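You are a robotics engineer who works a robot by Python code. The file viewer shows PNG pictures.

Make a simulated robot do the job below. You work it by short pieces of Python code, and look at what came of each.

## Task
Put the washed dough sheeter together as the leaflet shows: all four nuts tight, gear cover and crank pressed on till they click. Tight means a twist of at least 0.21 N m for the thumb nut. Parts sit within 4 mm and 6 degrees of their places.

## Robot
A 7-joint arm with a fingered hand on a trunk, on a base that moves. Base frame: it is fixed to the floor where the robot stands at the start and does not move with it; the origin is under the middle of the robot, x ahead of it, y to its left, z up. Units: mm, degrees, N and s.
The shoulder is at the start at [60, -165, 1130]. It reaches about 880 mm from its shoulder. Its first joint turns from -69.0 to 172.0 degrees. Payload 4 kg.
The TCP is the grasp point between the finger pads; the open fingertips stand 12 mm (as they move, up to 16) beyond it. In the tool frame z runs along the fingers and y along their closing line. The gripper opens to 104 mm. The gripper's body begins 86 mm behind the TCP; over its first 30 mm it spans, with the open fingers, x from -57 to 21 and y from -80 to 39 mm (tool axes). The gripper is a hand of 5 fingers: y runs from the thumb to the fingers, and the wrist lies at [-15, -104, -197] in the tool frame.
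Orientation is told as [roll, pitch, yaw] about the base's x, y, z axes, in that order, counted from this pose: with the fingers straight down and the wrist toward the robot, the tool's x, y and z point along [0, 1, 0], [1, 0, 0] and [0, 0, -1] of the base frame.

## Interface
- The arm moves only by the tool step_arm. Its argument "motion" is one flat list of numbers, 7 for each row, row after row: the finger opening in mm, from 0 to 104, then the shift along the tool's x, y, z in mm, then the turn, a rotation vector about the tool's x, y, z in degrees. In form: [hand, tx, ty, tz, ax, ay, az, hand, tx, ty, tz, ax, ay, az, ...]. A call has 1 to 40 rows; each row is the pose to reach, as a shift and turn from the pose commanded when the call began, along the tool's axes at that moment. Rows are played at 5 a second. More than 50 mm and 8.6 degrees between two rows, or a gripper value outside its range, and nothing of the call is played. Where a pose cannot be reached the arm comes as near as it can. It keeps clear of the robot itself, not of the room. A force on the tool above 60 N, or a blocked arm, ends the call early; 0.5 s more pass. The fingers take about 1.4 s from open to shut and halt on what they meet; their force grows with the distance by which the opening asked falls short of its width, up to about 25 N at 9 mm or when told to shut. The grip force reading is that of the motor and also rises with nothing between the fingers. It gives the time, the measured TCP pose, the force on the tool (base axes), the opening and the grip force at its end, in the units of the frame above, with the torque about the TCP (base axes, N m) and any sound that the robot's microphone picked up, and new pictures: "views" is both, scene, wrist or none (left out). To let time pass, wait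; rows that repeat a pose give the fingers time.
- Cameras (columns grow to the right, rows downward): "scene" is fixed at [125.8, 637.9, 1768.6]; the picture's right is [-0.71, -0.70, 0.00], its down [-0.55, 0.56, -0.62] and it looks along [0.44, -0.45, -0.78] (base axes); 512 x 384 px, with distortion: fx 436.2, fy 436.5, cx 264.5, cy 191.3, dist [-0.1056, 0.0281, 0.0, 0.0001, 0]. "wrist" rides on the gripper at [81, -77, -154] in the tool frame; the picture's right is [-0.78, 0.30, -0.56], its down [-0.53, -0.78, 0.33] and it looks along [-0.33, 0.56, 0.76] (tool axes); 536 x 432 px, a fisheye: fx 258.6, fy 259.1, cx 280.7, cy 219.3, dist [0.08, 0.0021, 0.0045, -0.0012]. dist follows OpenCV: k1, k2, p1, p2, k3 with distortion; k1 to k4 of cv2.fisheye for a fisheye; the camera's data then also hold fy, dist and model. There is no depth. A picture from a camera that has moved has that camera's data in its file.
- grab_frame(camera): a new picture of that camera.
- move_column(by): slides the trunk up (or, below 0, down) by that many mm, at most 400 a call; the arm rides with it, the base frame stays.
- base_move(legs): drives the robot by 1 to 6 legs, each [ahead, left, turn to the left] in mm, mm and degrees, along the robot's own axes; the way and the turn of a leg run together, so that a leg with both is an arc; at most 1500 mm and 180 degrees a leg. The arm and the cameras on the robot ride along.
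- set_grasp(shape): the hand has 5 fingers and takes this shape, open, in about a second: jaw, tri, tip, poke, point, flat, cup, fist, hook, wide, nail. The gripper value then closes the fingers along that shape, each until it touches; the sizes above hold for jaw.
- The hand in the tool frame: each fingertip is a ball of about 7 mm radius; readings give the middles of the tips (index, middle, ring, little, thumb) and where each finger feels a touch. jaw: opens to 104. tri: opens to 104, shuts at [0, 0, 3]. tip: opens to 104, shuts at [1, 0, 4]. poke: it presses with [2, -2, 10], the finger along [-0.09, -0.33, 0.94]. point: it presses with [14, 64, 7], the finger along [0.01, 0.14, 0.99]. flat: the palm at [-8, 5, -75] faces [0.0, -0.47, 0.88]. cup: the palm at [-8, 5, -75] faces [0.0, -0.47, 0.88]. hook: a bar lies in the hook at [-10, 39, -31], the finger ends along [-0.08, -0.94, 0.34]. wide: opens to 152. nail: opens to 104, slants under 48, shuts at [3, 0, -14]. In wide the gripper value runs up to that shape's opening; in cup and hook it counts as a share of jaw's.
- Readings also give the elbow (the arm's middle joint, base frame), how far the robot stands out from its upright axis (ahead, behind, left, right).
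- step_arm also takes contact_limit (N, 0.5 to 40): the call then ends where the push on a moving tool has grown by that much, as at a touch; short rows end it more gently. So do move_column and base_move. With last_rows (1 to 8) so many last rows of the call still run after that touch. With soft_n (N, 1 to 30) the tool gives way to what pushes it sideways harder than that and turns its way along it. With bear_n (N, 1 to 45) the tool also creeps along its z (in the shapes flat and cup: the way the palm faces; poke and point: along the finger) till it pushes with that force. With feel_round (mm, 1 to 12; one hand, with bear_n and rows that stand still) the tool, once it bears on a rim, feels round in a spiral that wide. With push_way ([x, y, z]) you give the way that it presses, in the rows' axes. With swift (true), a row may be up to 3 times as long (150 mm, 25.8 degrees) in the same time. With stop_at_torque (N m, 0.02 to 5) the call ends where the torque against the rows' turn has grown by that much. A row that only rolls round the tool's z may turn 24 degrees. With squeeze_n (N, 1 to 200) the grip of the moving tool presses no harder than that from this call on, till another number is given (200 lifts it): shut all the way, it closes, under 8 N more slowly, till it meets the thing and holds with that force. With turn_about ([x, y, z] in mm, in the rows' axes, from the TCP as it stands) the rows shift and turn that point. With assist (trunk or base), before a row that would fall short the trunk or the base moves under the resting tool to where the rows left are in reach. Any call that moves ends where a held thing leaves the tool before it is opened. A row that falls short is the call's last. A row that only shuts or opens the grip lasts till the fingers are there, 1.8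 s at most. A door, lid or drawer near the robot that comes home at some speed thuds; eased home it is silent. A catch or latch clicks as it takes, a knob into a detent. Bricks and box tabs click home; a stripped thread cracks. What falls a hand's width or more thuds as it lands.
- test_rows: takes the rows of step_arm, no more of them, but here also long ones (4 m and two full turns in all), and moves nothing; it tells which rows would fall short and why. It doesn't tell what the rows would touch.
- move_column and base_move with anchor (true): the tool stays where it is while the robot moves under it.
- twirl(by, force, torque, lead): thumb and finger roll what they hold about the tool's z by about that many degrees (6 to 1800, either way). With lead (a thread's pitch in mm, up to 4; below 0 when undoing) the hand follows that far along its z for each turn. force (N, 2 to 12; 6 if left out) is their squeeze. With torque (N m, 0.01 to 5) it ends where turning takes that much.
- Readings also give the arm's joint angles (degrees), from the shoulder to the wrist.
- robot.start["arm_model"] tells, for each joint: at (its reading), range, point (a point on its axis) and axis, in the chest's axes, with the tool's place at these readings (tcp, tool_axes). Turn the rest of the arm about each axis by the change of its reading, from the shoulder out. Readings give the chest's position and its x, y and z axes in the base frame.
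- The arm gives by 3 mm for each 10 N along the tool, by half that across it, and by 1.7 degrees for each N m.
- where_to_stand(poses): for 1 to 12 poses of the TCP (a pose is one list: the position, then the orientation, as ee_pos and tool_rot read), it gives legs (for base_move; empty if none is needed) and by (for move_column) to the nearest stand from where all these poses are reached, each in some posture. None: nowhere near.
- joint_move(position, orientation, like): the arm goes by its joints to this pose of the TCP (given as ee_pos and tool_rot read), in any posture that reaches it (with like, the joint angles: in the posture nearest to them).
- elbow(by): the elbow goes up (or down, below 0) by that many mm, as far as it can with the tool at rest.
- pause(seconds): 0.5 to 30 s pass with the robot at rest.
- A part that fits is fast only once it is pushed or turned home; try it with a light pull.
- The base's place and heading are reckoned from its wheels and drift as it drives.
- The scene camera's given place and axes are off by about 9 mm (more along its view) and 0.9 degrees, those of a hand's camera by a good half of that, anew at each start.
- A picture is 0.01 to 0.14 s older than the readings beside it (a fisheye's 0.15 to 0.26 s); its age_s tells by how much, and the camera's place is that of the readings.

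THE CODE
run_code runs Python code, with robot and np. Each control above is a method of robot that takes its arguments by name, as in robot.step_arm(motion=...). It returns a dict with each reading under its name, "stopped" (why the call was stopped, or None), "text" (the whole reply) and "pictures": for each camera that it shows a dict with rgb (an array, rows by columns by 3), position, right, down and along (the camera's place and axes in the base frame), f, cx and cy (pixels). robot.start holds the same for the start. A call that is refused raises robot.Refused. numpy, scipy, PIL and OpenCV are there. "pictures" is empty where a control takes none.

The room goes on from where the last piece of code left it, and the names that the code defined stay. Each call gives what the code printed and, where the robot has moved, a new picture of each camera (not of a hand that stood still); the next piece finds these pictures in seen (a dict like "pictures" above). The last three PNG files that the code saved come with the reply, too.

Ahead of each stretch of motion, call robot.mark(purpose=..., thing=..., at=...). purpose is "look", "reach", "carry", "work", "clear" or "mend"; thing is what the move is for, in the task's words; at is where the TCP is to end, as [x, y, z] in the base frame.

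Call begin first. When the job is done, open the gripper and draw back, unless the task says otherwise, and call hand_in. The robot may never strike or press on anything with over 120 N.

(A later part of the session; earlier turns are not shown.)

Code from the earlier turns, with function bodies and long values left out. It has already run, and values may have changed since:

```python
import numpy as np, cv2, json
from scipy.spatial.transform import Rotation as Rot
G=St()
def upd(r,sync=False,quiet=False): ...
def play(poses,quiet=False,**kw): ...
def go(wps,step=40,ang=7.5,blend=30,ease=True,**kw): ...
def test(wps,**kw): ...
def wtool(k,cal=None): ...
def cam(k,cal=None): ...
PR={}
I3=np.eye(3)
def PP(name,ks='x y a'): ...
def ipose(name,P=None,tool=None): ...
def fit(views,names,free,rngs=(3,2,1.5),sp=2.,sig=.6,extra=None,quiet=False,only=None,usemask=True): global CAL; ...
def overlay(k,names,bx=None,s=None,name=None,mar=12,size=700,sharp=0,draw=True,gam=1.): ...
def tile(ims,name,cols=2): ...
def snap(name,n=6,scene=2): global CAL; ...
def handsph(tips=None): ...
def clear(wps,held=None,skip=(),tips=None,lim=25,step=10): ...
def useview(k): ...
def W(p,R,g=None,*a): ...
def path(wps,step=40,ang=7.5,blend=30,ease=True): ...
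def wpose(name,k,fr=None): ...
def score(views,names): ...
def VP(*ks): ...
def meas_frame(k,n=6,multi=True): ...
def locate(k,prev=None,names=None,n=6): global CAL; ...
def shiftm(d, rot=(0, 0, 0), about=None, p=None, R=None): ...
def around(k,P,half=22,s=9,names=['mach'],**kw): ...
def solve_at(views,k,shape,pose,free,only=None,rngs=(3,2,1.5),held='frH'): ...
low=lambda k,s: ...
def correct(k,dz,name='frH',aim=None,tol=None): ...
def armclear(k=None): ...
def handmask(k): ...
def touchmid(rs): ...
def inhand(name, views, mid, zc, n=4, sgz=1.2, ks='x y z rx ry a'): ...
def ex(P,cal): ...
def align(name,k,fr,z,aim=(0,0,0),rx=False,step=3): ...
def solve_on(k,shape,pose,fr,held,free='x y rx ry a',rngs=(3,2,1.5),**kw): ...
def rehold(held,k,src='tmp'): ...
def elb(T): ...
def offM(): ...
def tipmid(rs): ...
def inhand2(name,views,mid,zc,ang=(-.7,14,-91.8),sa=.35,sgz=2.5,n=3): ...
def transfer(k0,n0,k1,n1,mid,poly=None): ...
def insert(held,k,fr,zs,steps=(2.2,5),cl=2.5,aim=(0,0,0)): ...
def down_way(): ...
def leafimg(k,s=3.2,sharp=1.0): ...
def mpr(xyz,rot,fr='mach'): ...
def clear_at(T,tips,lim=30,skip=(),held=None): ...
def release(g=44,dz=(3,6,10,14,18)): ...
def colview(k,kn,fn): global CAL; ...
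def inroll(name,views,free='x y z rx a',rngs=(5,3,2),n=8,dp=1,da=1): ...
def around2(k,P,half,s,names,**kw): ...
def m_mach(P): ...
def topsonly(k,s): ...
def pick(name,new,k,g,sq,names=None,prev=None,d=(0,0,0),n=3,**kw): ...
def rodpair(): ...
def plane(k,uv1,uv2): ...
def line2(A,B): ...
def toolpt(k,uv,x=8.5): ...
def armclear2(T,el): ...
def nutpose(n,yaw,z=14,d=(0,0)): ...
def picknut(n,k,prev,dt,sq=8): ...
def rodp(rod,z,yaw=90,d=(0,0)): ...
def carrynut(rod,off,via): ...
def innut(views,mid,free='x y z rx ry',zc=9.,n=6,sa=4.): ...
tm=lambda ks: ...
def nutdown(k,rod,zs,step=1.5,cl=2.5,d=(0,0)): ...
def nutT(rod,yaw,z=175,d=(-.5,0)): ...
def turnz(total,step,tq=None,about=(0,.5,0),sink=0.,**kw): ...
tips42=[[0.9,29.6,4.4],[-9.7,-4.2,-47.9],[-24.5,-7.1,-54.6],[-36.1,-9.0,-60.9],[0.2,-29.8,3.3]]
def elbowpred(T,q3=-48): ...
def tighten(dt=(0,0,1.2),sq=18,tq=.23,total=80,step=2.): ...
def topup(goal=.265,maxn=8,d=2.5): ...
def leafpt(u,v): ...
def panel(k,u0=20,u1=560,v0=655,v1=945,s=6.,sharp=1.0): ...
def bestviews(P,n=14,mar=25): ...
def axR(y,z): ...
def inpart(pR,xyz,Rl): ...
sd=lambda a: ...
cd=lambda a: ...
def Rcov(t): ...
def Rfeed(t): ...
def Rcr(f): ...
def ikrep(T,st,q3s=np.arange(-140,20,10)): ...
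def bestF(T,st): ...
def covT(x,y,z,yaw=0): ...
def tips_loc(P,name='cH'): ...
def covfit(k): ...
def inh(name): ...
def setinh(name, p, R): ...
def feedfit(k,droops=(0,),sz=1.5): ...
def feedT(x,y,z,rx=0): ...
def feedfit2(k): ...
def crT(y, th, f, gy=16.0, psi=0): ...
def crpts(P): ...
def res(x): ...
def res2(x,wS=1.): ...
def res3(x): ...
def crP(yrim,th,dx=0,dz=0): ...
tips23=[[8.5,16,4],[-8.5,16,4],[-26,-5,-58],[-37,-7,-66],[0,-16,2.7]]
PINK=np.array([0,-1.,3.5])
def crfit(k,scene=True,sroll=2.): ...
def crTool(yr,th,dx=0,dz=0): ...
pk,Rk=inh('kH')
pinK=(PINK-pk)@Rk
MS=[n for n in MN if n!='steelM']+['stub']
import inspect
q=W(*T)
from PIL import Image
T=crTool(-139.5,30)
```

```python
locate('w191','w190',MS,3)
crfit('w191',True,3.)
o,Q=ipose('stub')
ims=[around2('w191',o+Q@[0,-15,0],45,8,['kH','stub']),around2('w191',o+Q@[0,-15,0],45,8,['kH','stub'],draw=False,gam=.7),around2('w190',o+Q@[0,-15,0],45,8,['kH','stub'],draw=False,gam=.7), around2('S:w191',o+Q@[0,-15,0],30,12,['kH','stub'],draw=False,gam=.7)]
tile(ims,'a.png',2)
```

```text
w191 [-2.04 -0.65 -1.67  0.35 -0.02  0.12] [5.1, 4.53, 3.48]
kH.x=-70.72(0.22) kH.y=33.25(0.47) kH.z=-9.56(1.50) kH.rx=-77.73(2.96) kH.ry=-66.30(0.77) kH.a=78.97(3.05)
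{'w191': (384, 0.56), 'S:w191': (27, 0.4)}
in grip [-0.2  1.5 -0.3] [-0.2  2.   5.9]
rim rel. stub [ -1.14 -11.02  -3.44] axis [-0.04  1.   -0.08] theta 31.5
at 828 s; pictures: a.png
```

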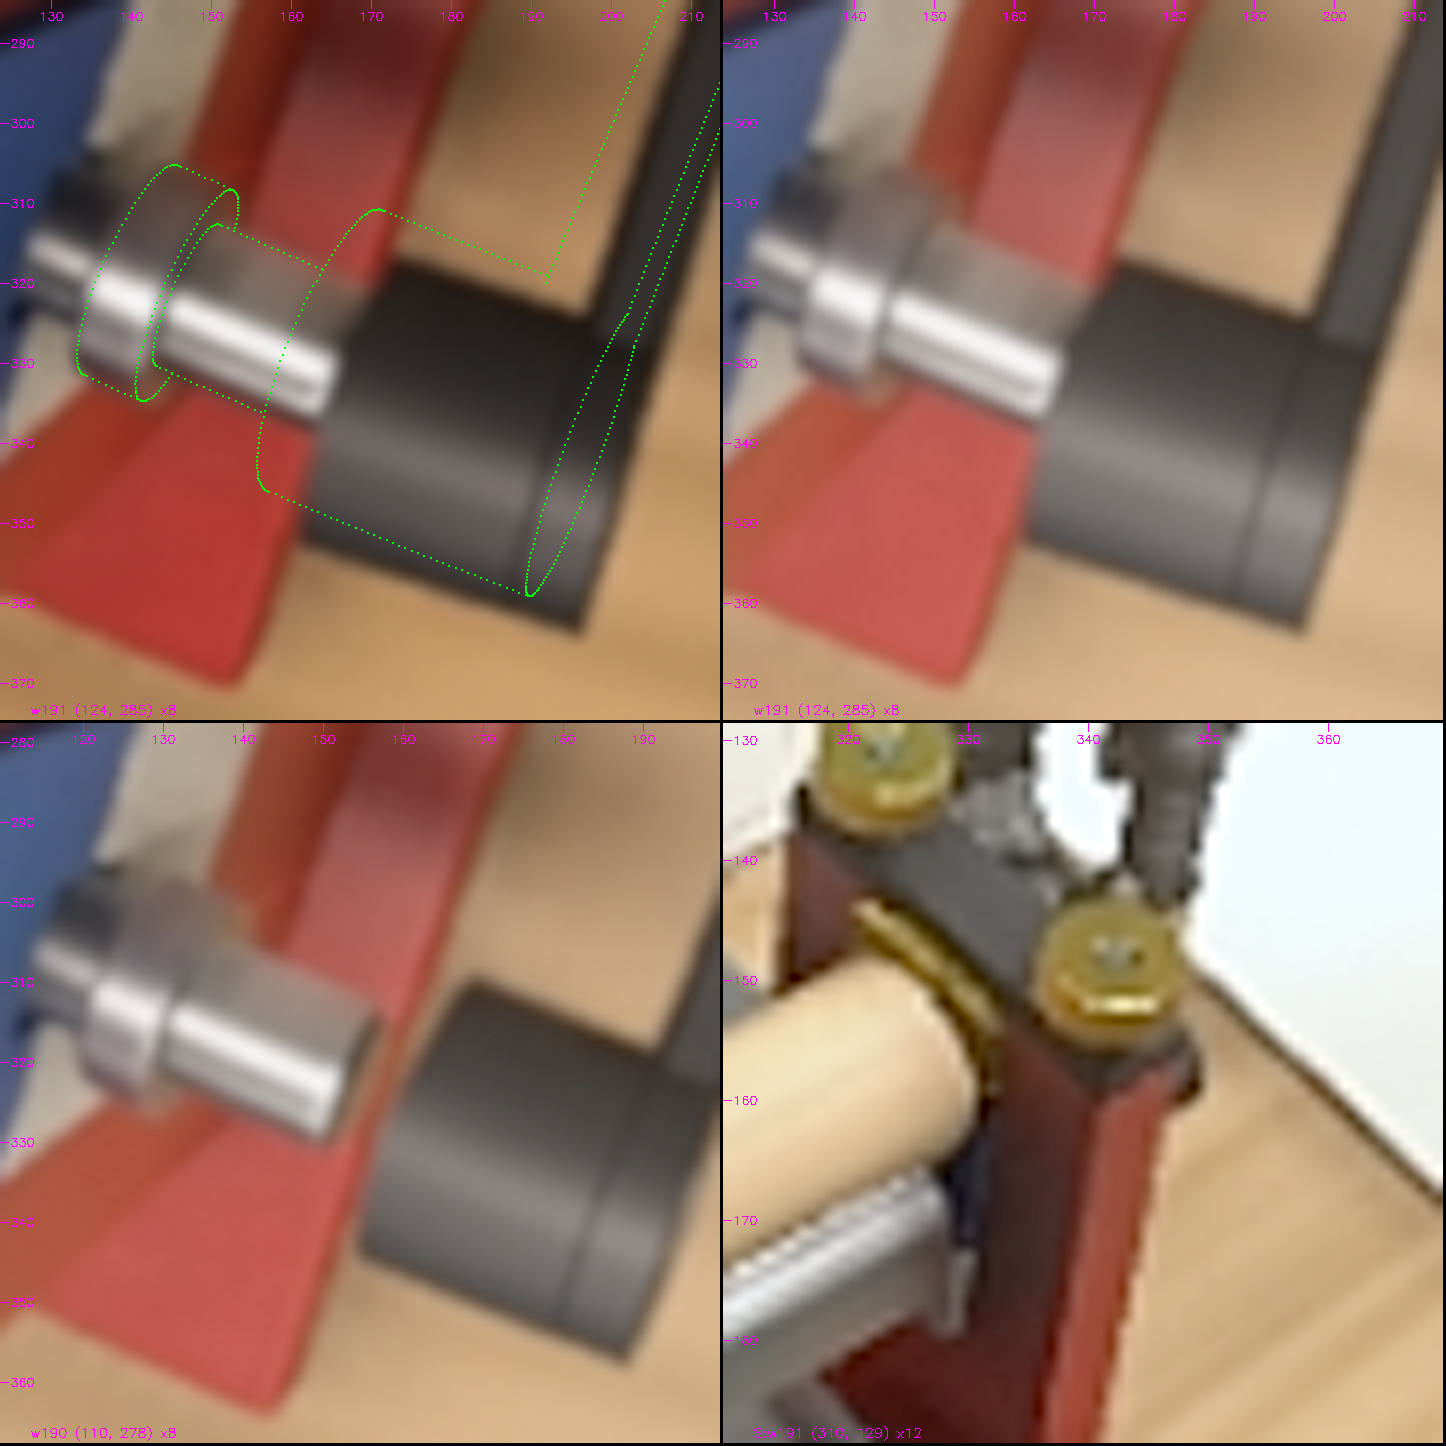

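```python
def crfit2(k,starts,sroll=6.,srot=6.,scene=False):
    ks_=PP('kH','x y z rx ry a'); best=(-1,None)
    def ex(P,cal):
        p,R=ipose('kH',P,(np.zeros(3),I3)); t=(PINK-p)@R-pinK; w=np.degrees(Rot.from_matrix(Rk.T@R).as_rotvec())
        return [t[0]/1.,t[1]/1.5,t[2]/1.,w[0]/srot,w[1]/sroll,w[2]/srot]
    for w in starts:
        R=Rk@Rot.from_rotvec(np.radians(w)).as_matrix(); p=PINK-R@pinK; setinh('kH',p,R)
        fit([k],['kH'],ks_,rngs=(4,3,2,1.5),extra=ex,sp=1.,quiet=True); s=score([k],['kH'])
        p,R=inh('kH'); pw,Rw=ipose('kH',PR,wtool(k)); o,Q=ipose('stub')
        print(w,round(float(s),2),'grip',((PINK-p)@R-pinK).round(1),np.degrees(Rot.from_matrix(Rk.T@R).as_rotvec()).round(1),'rim',((pw+Rw@[0,PR['Khl'],0]-o)@Q).round(2),'axis',(Rw[:,1]@Q).round(3))
        if s>best[0]: best=(s,[PR[a] for a in ks_])
    PR.update(zip(ks_,best[1]))
crfit2('w190',[(0,0,0),(0,3,0),(0,-3,0)])
ov0=around2('w190',o+Q@[0,-25,0],45,8,['kH','stub'])
K190=inh('kH')
crfit2('w191',[(-4,0,0),(4,0,0),(-4,3,0),(-4,-3,0),(-3,0,3),(-3,0,-3)])
ims=[around2('w191',o+Q@[0,-25,0],45,8,['kH','stub']),ov0,overlay('w191',['kH'],s=5)]
tile(ims,'a.png',2)
```

```text
(0, 0, 0) 6.1 grip [ 0.2  0.1 -0. ] [-0.   0.4  0.8] rim [ -0.52 -19.69  -0.29] axis [-0.01  1.   -0.01]
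(0, 3, 0) 6.1 grip [ 0.2  0.1 -0. ] [-0.   0.4  0.8] rim [ -0.51 -19.69  -0.28] axis [-0.01  1.   -0.01]
(0, -3, 0) 6.1 grip [ 0.2  0.1 -0. ] [-0.   0.4  0.8] rim [ -0.52 -19.69  -0.3 ] axis [-0.01  1.   -0.01]
(-4, 0, 0) 3.0 grip [0.  1.7 0.3] [-5.5  3.7  6.5] rim [ 4.62 -5.25 -5.94] axis [ 0.03  0.99 -0.14]
(4, 0, 0) 5.95 grip [0.3 0.8 0.4] [3.6 1.6 1.4] rim [ -2.02 -15.01   1.04] axis [-0.06  1.    0.02]
(-4, 3, 0) 3.01 grip [-0.2  1.7  0.3] [-5.5  4.9  7.2] rim [ 5.05 -5.17 -5.28] axis [ 0.02  0.99 -0.15]
(-4, -3, 0) 2.99 grip [0.  1.7 0.3] [-5.7  3.   6.7] rim [ 4.25 -5.12 -6.89] axis [ 0.03  0.99 -0.14]
(-3, 0, 3) 3.24 grip [1.3 1.8 1. ] [-3.6 10.3 11.9] rim [ 3.96 -7.39 -4.46] axis [-0.06  0.98 -0.2 ]
(-3, 0, -3) 3.05 grip [0.4 1.7 1.2] [-3.9  6.1  7.6] rim [ 4.61 -6.91 -4.38] axis [-0.01  0.99 -0.14]
at 828 s; pictures: a.png
```

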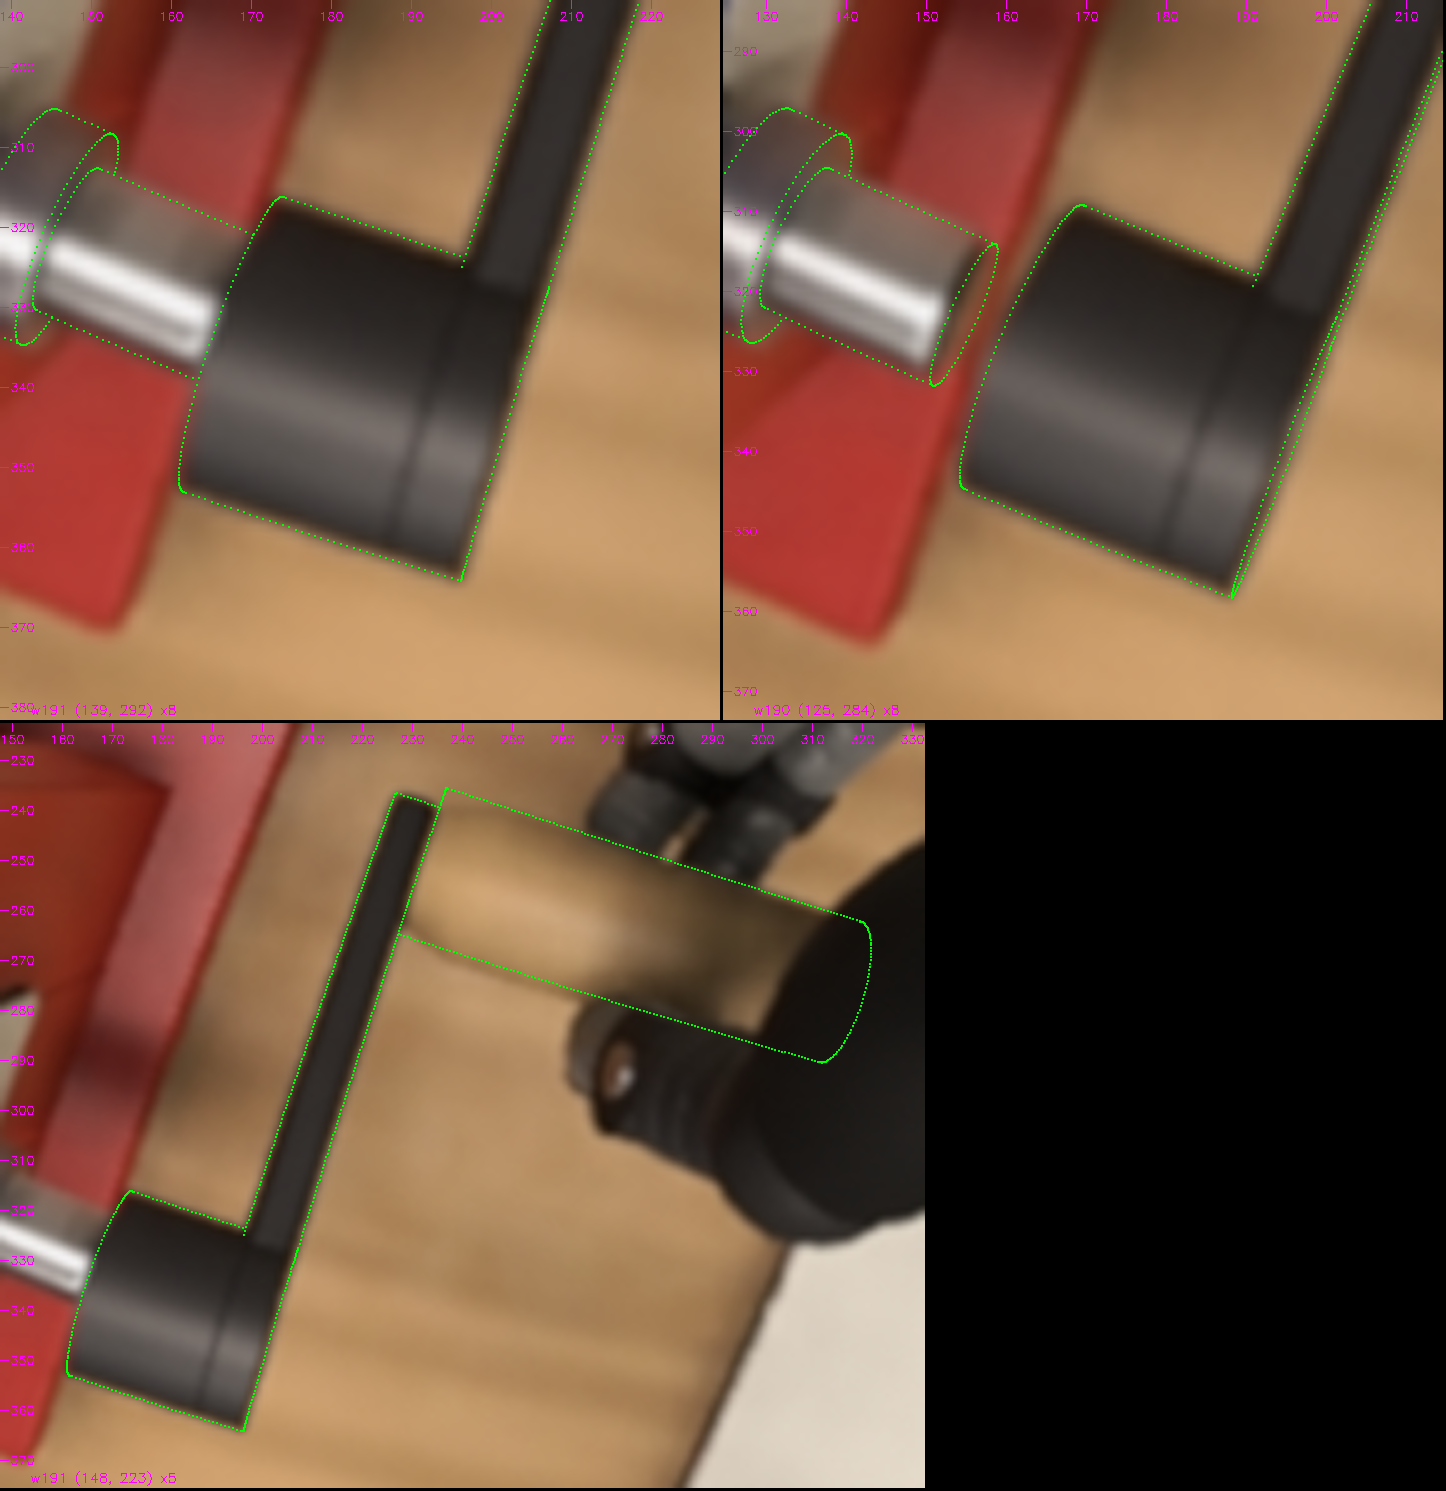

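```python
K191=inh('kH')
o,Q=ipose('stub')
def rimof(k,K=None):
    tp,tR=wtool(k); p,R=K or inh('kH'); pw,Rw=tp+tR@p,tR@R
    return (pw+Rw@[0,PR['Khl'],0]-o)@Q, Rw[:,1]@Q
print('unpivoted at w191',rimof('w191',K190),'pivoted',rimof('w191',K191),'w190',rimof('w190',K190))
v=(cam('w191')['position']-(o+Q@[0,-15,0]))@Q; print('to camera',v)
DD=np.array([v[0],0,v[2]]); DD/=np.linalg.norm(DD); LL=np.array([DD[2],0,-DD[0]]); print(DD,LL)
for nm,x in [('unpiv',rimof('w191',K190)[0]),('piv',rimof('w191',K191)[0]),('w190',rimof('w190',K190)[0])]: print(nm,'lat',x@LL,'dep',x@DD,'y',x[1])
print(G.last['fingertips'], G.p-np.array(G.last['ee_pos']))
print({k:round(v,2) for k,v in PR.items() if k.startswith('K') or k.startswith('stub') or k.startswith('U')})
print([k for k in G.views if k.startswith('w18') or k.startswith('w17')])
```

```text
unpivoted at w191 (array([ 0.32, -9.93, -1.03]), array([-0.,  1., -0.])) pivoted (array([ -2.02, -15.01,   1.04]), array([-0.06,  1.  ,  0.02])) w190 (array([ -0.52, -19.69,  -0.3 ]), array([-0.01,  1.  , -0.01]))
to camera [ 70.97 -21.98 155.49]
[0.42 0.   0.91] [ 0.91  0.   -0.42]
unpiv lat 0.7170584837404913 dep -0.8096730267038398 y -9.931734754594435
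piv lat -2.274176503780985 dep 0.106220897609364 y -15.010717985633073
w190 lat -0.3495540978641152 dep -0.4899471864958702 y -19.69072192682913
[[7.5, 14.5, 3.8], [-8.0, 16.9, 4.3], [-25.0, -3.8, -66.4], [-37.3, -6.8, -71.0], [-0.4, -17.1, 2.1]] [ 0.3 -0.2  0. ]
{'Kc': 14.9, 'Kw': 20.7, 'Kt': 14.1, 'Kg': 10.8, 'Kn': 7.47, 'Km': 6.86, 'Kd': 6.3, 'Ke': 5.98, 'Khr': 11.84, 'Khl': 21.83, 'Kaw': 6.07, 'Kat': 6.76, 'KL': 69.9, 'Kgr': 11.23, 'Kgl': 66.29, 'stub.x': 0.36, 'stub.y': -134.96, 'stub.z': 80.91, 'stub.rx': 0.0, 'stub.ry': 0.0, 'stub.a': 0.0, 'Kor': 6.22}
['w17', 'w18', 'w170', 'w171', 'w172', 'w173', 'w174', 'w175', 'w176', 'w177', 'w178', 'w179', 'w180', 'w181', 'w182', 'w183', 'w184', 'w185', 'w186', 'w187', 'w188', 'w189']
at 828 s; pictures: none, as the robot has not moved
```

```python
def look(k,prev,starts=None):
    snap(k); G.views[k]['inst']=[n for n in G.views[k]['inst'] if n!='steelM']+['stub']
    locate(k,prev,MS,2)
    p,R=inh('kH'); w=np.degrees(Rot.from_matrix(Rk.T@R).as_rotvec())
    crfit2(k,starts or [tuple(w.round(1)),tuple((w-[2,0,0]).round(1)),tuple((w+[2,0,0]).round(1))])
    x,a=rimof(k); xu,_=rimof(k,K190)
    print('rim lat %.2f dep %.2f y %.2f | axis lat %.1f dep %.1f deg | unpivoted lat %.2f dep %.2f y %.2f'%(x@LL,x@DD,x[1],np.degrees(a@LL),np.degrees(a@DD),xu@LL,xu@DD,xu[1]))
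    tile([around2(k,o+Q@[0,-20,0],45,7,['kH','stub']),around2(k,o+Q@[0,-20,0],45,7,['kH','stub'],draw=False,gam=.7)],'a.png',2)
def mdir(v):
    # machine-axes vector -> robot frame
    a=W(o,I3)[0]; b=W(o+Q@np.array(v,float),I3)[0]; return b-a
def nudge(vs,step=.6,still=3,**kw):
    ps=[]; p=G.p.copy()
    for v in vs:
        d=mdir(v); n=max(1,int(np.ceil(np.linalg.norm(d)/step)))
        ps+=[(p+d*(i+1)/n,G.R.copy(),G.grip) for i in range(n)]; p=p+d
    ps+=[ps[-1]]*still
    return play(ps,**kw)
robot.mark(purpose='carry',thing='crank',at=[float(v) for v in G.p+mdir(2.5*LL)])
r=nudge([2.5*LL],step=.6,still=3)
look('w192','w191')
```

```text
time_s:829.2 | ee_pos:[602.2, -118.0, 883.2] | tool_rot:[16.3, 26.8, -13.5] | ft_force:[-2.1, 0.8, -0.7] | torque:[-0.02, 0.0, 0.05] | finger_gap:16.6 | grip_force:17.7 | joint angles:[74.6, 79.0, -78.6, 113.0, 83.2, -70.7, 66.5]   {'mean force': [-0.25, 0.1, -0.87], 'touch': [[7.4, 11.1, 5.8], [-8.3, 11.9, 2.2], None, None, [0.3, -11.9, 2.6]], "joints allow a turn about the tool's z of": [150.0, -160.0]}
w192 [-2.29  0.81 -1.75  0.43 -0.01  0.14] [5.02, 3.95]
(np.float64(3.6), np.float64(1.6), np.float64(1.4)) 6.03 grip [0.3 0.4 0.3] [2.3 0.7 1.3] rim [  0.99 -12.84  -0.74] axis [-0.04  1.    0.01]
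(np.float64(1.6), np.float64(1.6), np.float64(1.4)) 6.07 grip [0.3 0.4 0.3] [2.3 0.8 1.5] rim [  0.98 -12.86  -0.77] axis [-0.04  1.    0.01]
(np.float64(5.6), np.float64(1.6), np.float64(1.4)) 6.03 grip [0.4 0.4 0.3] [2.3 0.8 1.3] rim [  1.04 -12.86  -0.64] axis [-0.04  1.    0.01]
rim lat 1.21 dep -0.29 y -12.86 | axis lat -2.5 dep -0.7 deg | unpivoted lat 3.22 dep -0.17 y -9.71
at 829 s; pictures: scene, wrist, a.png
```

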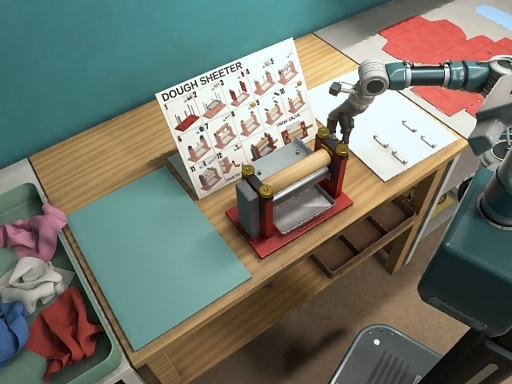

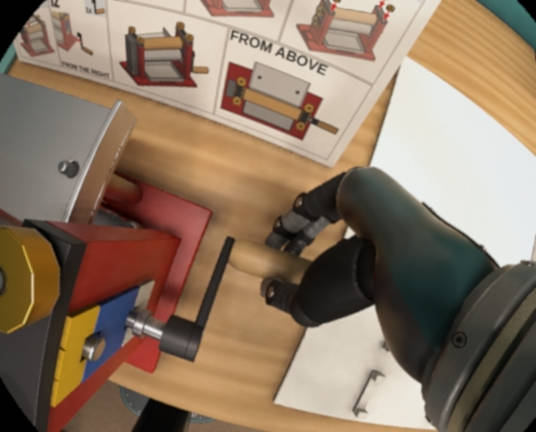

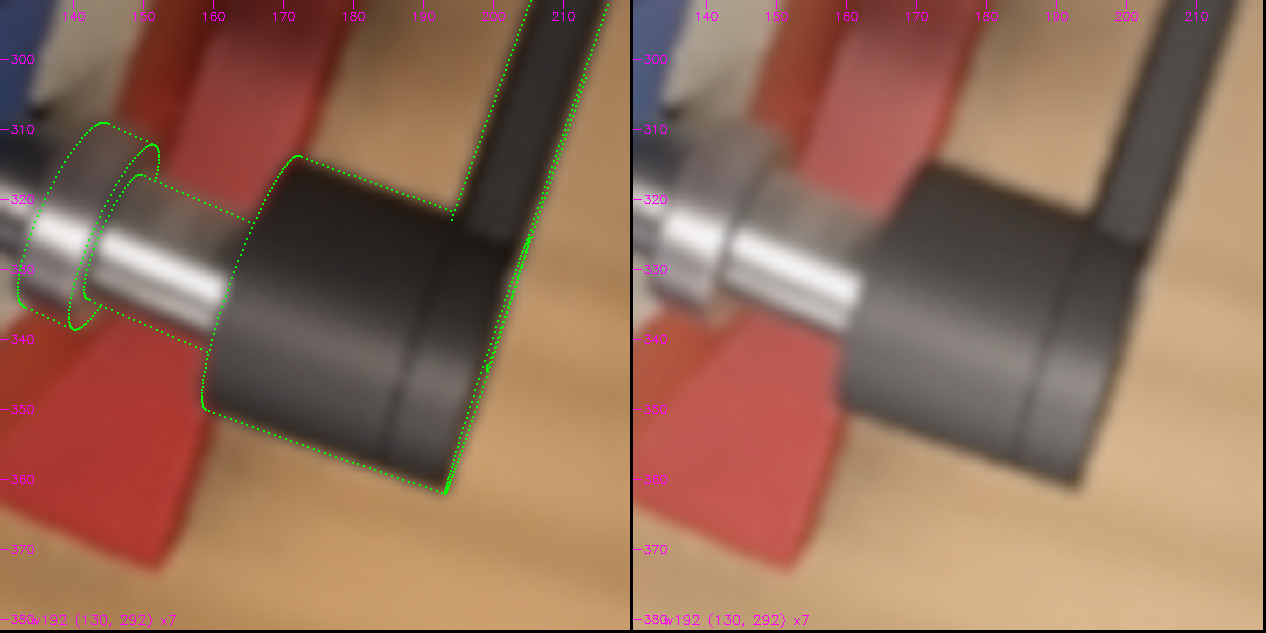

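```python
Y=np.array([0,1.,0])
robot.mark(purpose='carry',thing='crank',at=[float(v) for v in G.p+mdir(-2.7*LL+5*Y)])
r=nudge([-2.7*LL+1.5*Y,3.5*Y],step=.8,still=3)
look('w193','w192')
```

```text
time_s:831.7 | ee_pos:[600.6, -112.7, 883.2] | tool_rot:[16.3, 26.6, -13.5] | ft_force:[0.4, -0.5, -1.5] | torque:[-0.03, -0.02, 0.02] | finger_gap:16.5 | grip_force:18.2 | joint angles:[74.7, 78.7, -78.5, 113.8, 82.8, -71.1, 67.7]   {'mean force': [0.49, -0.46, -1.45], 'touch': [[9.6, 10.9, 4.7], [-8.0, 11.7, 3.2], None, None, [0.7, -11.8, 2.3]], "joints allow a turn about the tool's z of": [140.0, -200.0]}
w193 [-2.33  0.56 -1.18  0.4   0.03  0.13] [4.95, 4.29]
(np.float64(2.3), np.float64(0.8), np.float64(1.5)) 6.05 grip [ 0.2 -0.2  0.1] [0.9 0.7 1.5] rim [-0.91 -5.98 -0.41] axis [-0.02  1.   -0.01]
(np.float64(0.3), np.float64(0.8), np.float64(1.5)) 6.04 grip [ 0.2 -0.2  0.1] [0.9 0.6 1.5] rim [-0.97 -5.96 -0.53] axis [-0.02  1.   -0.01]
(np.float64(4.3), np.float64(0.8), np.float64(1.5)) 6.04 grip [ 0.2 -0.2  0.1] [0.9 0.6 1.5] rim [-0.96 -5.96 -0.53] axis [-0.02  1.   -0.01]
rim lat -0.66 dep -0.75 y -5.98 | axis lat -1.0 dep -0.9 deg | unpivoted lat 0.15 dep -0.39 y -5.18
at 832 s; pictures: scene, wrist, a.png
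```

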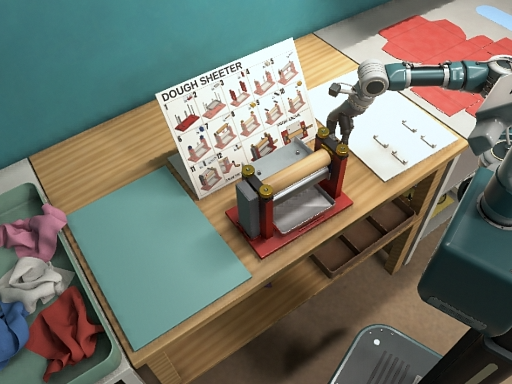

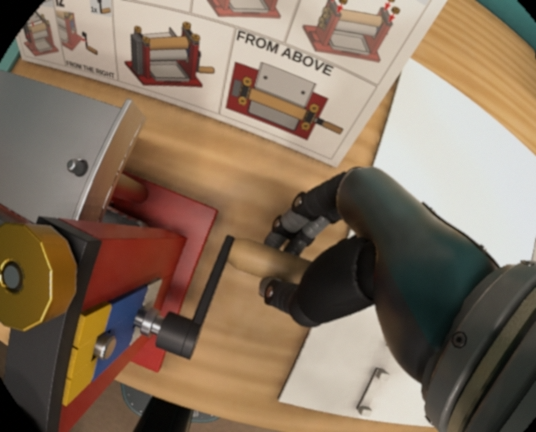

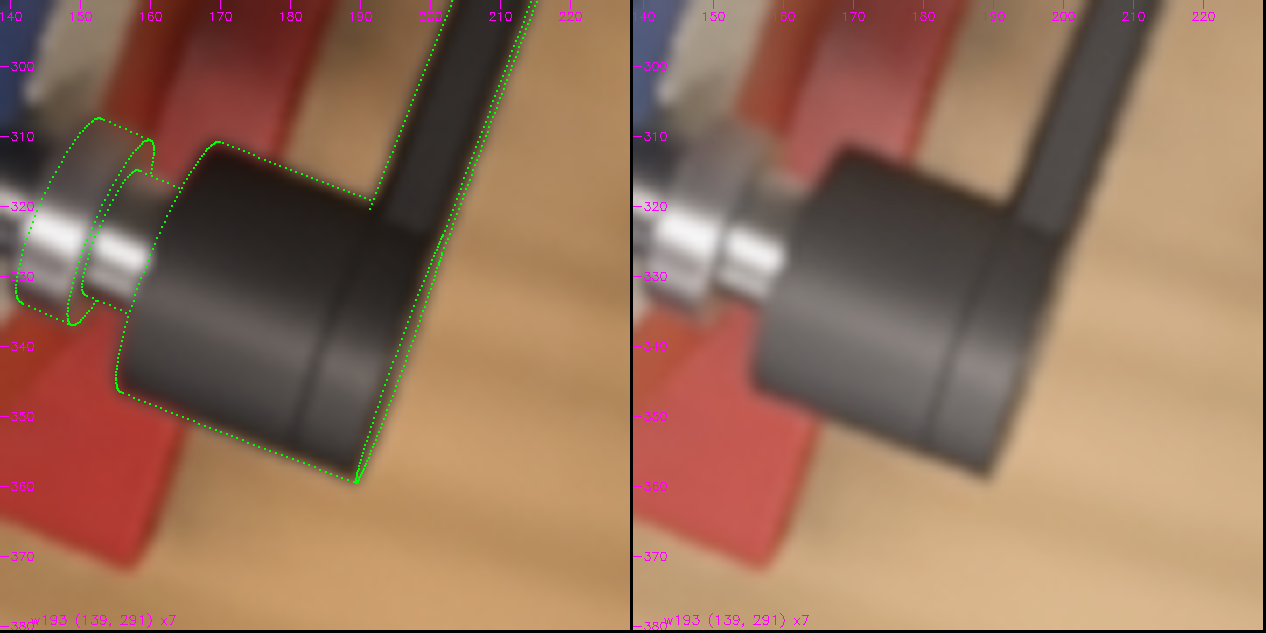

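```python
K193=inh('kH')
setinh('kH',*K190)
useview('w193')
for r_,_,_ in G.log:
    if r_.get('heard'): print(r_['time_s'],r_['heard'],r_['ft_force'],r_.get('stopped'))
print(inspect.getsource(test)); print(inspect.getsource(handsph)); print(tips23,tips42); print(G.scene)
T=crTool(-140.2,30); q=W(*T); print(q[0]-G.p, np.degrees(Rot.from_matrix(q[1]@G.R.T).as_rotvec()))
for th in (45,50,55,60):
    wps=[W(*crTool(-136.5,t)) for t in np.linspace(35,th,3)]
    print(th); clear(wps,tips=tips23,lim=30,skip=('stub',)); clear(wps,tips=tips42,lim=30,skip=('stub','kH'))
test([W(*crTool(-136.5,t)) for t in (40,50,60)])
```

```text
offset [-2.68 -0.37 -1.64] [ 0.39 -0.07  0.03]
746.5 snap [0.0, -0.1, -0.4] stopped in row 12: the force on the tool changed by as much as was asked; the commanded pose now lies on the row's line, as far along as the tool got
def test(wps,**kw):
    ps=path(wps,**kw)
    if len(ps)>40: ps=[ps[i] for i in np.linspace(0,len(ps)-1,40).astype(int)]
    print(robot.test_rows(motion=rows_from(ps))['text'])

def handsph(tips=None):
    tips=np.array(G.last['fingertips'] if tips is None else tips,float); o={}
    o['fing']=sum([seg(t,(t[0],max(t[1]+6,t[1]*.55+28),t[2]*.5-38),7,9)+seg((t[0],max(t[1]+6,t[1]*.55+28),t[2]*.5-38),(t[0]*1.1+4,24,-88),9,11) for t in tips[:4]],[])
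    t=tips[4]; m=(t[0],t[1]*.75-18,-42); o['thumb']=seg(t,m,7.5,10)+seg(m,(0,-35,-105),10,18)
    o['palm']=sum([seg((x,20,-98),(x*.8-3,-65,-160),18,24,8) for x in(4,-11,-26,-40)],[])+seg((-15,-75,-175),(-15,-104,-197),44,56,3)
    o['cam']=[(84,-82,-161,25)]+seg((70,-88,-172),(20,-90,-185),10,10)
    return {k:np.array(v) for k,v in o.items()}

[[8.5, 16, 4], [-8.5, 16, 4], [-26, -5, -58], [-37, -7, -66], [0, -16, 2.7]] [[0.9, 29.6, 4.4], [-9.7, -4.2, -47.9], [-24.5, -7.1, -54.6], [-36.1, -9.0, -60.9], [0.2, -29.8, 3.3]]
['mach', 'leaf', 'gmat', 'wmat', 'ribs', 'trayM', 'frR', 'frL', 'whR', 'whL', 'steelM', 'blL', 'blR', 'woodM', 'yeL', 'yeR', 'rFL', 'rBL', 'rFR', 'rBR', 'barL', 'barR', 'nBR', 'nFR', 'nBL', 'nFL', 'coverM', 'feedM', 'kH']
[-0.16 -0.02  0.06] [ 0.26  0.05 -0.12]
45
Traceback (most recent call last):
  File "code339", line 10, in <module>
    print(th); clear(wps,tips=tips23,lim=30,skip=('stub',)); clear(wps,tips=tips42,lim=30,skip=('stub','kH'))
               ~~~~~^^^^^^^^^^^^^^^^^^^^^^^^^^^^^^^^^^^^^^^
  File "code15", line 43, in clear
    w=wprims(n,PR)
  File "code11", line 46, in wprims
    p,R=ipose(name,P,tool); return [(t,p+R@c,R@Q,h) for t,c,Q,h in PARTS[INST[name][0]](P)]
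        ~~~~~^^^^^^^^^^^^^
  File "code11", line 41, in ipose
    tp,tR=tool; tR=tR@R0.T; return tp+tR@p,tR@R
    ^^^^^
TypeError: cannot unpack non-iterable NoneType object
at 832 s; pictures: none, as the robot has not moved
```

```python
i=[j for j,(r_,_,_) in enumerate(G.log) if r_.get('heard')][0]
for r_,p_,_ in G.log[i-3:i+4]: print(r_['time_s'],r_['ee_pos'],r_['ft_force'],r_.get('mean force'),r_.get('stopped'))
tipsO=[[8.5,28,4],[-8.5,28,4],[-26,-5,-58],[-37,-7,-66],[0,-28,3]]
for th in (45,50,55,60):
    wps=[W(*crTool(-136.5,t)) for t in np.linspace(35,th,3)]
    print(th); clear(wps,tips=tips23,lim=30,held='kH'); clear(wps,tips=tipsO,lim=30,skip=('kH',))
test([W(*crTool(-136.5,t)) for t in (40,50,60)])
```

```text
733.9 [684.9, -465.2, 973.2] [0.7, 0.2, 1.1] [-0.16, 0.01, -0.06] None
741.2 [607.7, 257.1, 1011.4] [-0.6, -0.1, -0.4] None None
743.6 [606.4, 231.8, 990.4] [0.0, 0.2, -0.8] None None
746.5 [605.2, 232.0, 981.2] [0.0, -0.1, -0.4] None stopped in row 12: the force on the tool changed by as much as was asked; the commanded pose now lies on the row's line, as far along as the tool got
748.4 [605.3, 232.1, 980.7] [-0.3, 0.5, 2.6] None stopped in row 6: the force on the tool changed by as much as was asked; the commanded pose now lies on the row's line, as far along as the tool got
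749.7 [605.2, 232.2, 981.0] [0.5, 1.3, -2.8] [0.87, 0.51, -3.62] None
751.5 [607.3, 249.4, 1020.5] [0.0, 0.4, -0.1] None None
45
clearance {'frR/held': (15.7, '6/6'), 'whR/held': (11.1, '6/6'), 'steelM/held': (0.1, '6/6'), 'blR/held': (11.0, '6/6'), 'woodM/held': (29.9, '6/6'), 'rBR/held': (28.9, '6/6')}
clearance {}
50
clearance {'mach/held': (26.9, '7/7'), 'frR/held': (15.7, '7/7'), 'whR/held': (11.0, '7/7'), 'steelM/held': (0.1, '7/7'), 'blR/held': (11.0, '7/7'), 'woodM/held': (29.7, '6/7'), 'rBR/held': (28.9, '4/7')}
clearance {}
55
clearance {'mach/held': (23.9, '9/9'), 'frR/held': (15.6, '9/9'), 'whR/held': (11.0, '9/9'), 'steelM/held': (0.1, '9/9'), 'blR/held': (10.9, '9/9'), 'woodM/held': (29.6, '7/9'), 'rBR/held': (28.9, '9/9')}
clearance {}
60
clearance {'mach/held': (21.5, '11/11'), 'frR/held': (15.6, '11/11'), 'whR/held': (11.0, '11/11'), 'steelM/held': (0.0, '11/11'), 'blR/held': (10.9, '11/11'), 'woodM/held': (29.5, '7/11'), 'rBR/held': (28.8, '11/11')}
clearance {}
every row is in reach
fingertips at the last pose, as now bent (base frame): [[586.0, -96.0, 844.0], [579.0, -111.0, 841.0], [610.0, -155.0, 892.0], [607.0, -168.0, 895.0], [566.0, -100.0, 870.0]]
at 832 s; pictures: scene, wrist
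```

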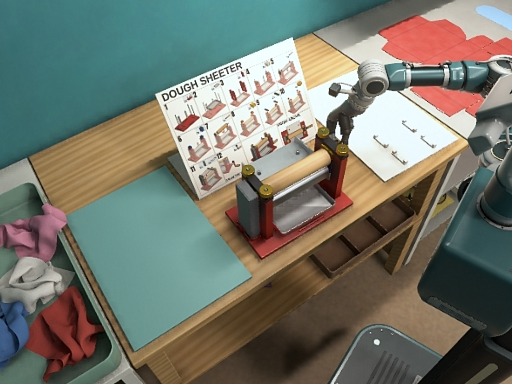

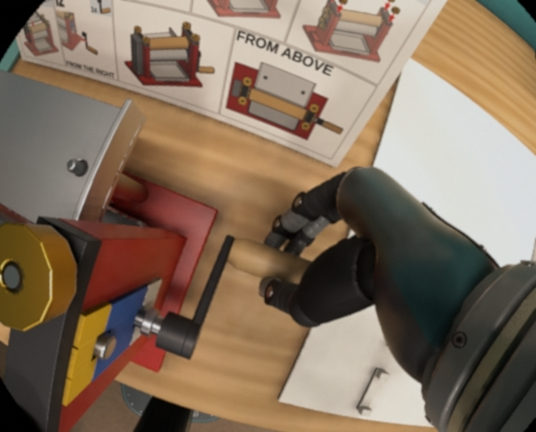

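```python
import linecache
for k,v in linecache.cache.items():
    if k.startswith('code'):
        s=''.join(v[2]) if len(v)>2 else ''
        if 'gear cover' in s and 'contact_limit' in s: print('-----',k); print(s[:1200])
print(G.log[i][0]['text'])
```

```text
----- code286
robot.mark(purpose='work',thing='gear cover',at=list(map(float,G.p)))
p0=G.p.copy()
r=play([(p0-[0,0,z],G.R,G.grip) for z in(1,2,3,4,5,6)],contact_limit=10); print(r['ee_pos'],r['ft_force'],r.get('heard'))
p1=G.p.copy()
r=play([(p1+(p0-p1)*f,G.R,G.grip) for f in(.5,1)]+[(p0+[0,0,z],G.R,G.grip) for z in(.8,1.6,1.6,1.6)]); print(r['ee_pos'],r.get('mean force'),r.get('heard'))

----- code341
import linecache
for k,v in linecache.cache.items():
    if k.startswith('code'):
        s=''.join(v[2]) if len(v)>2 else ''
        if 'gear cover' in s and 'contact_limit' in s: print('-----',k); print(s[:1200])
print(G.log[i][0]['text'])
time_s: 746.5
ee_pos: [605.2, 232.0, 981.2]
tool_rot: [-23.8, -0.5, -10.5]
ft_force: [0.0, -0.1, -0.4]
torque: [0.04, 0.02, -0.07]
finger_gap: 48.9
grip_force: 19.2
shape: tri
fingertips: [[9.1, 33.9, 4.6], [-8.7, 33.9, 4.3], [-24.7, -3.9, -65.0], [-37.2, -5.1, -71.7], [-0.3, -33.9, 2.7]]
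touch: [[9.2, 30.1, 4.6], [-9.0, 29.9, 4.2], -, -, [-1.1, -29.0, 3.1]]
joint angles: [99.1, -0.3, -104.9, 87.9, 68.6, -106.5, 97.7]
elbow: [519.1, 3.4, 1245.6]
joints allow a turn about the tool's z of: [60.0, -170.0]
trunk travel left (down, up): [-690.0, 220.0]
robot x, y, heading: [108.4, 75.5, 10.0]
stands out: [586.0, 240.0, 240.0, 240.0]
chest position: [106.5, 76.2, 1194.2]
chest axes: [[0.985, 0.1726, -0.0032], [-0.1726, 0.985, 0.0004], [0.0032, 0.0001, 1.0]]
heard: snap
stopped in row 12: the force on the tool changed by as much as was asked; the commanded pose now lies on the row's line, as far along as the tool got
at 832 s; pictures: none, as the robot has not moved
```

```python
wps=[W(*crTool(y,t,0.1,-0.2)) for y,t in [(-139,32),(-137.5,36),(-136.7,40),(-136.5,45),(-136.5,50),(-136.5,55)]]
robot.mark(purpose='carry',thing='crank',at=[float(v) for v in wps[-1][0]])
ps=path(wps,step=4,ang=3,blend=0,ease=False); ps+=[ps[-1]]*2
r=play(ps,contact_limit=4)
look('w194','w193')
p,R=ipose('kH',PR,wtool('w194')); print('theta',np.degrees(np.arctan2((R[:,2]@Q)[2],-(R[:,2]@Q)[0])), r.get('heard'))
```

```text
time_s:834.1 | ee_pos:[581.7, -104.7, 860.3] | tool_rot:[14.8, 52.0, -15.0] | ft_force:[0.0, -0.7, -2.0] | torque:[-0.05, -0.03, -0.04] | finger_gap:16.6 | grip_force:17.7 | joint angles:[72.3, 69.4, -79.2, 96.4, 101.3, -84.5, 60.4]   {'mean force': [-0.23, -0.95, -2.04], 'touch': [[9.0, 11.3, 4.1], [-8.0, 11.5, 3.0], None, None, [1.0, -11.8, 2.1]], "joints allow a turn about the tool's z of": [100.0, -130.0]}
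w194 [-2.36  0.67 -1.17  0.28  0.29  0.13] [4.68, 3.48]
(np.float64(-0.0), np.float64(0.4), np.float64(0.8)) 5.69 grip [-0.  -0.2  0. ] [1.1 1.6 0.6] rim [ 1.6  -1.55  2.09] axis [-0.01  1.    0.01]
(np.float64(-2.0), np.float64(0.4), np.float64(0.8)) 5.39 grip [ 0.1 -0.3  0. ] [ 1.  1. -0.] rim [ 1.47 -1.42  1.97] axis [0.   1.   0.02]
(np.float64(2.0), np.float64(0.4), np.float64(0.8)) 5.39 grip [ 0.  -0.3 -0. ] [1.  1.1 0.1] rim [ 1.47 -1.43  1.97] axis [0.   1.   0.02]
rim lat 0.58 dep 2.57 y -1.55 | axis lat -0.7 dep 0.6 deg | unpivoted lat 0.56 dep 0.48 y -0.49
theta 56.60065422598061 None
at 834 s; pictures: scene, wrist, a.png
```

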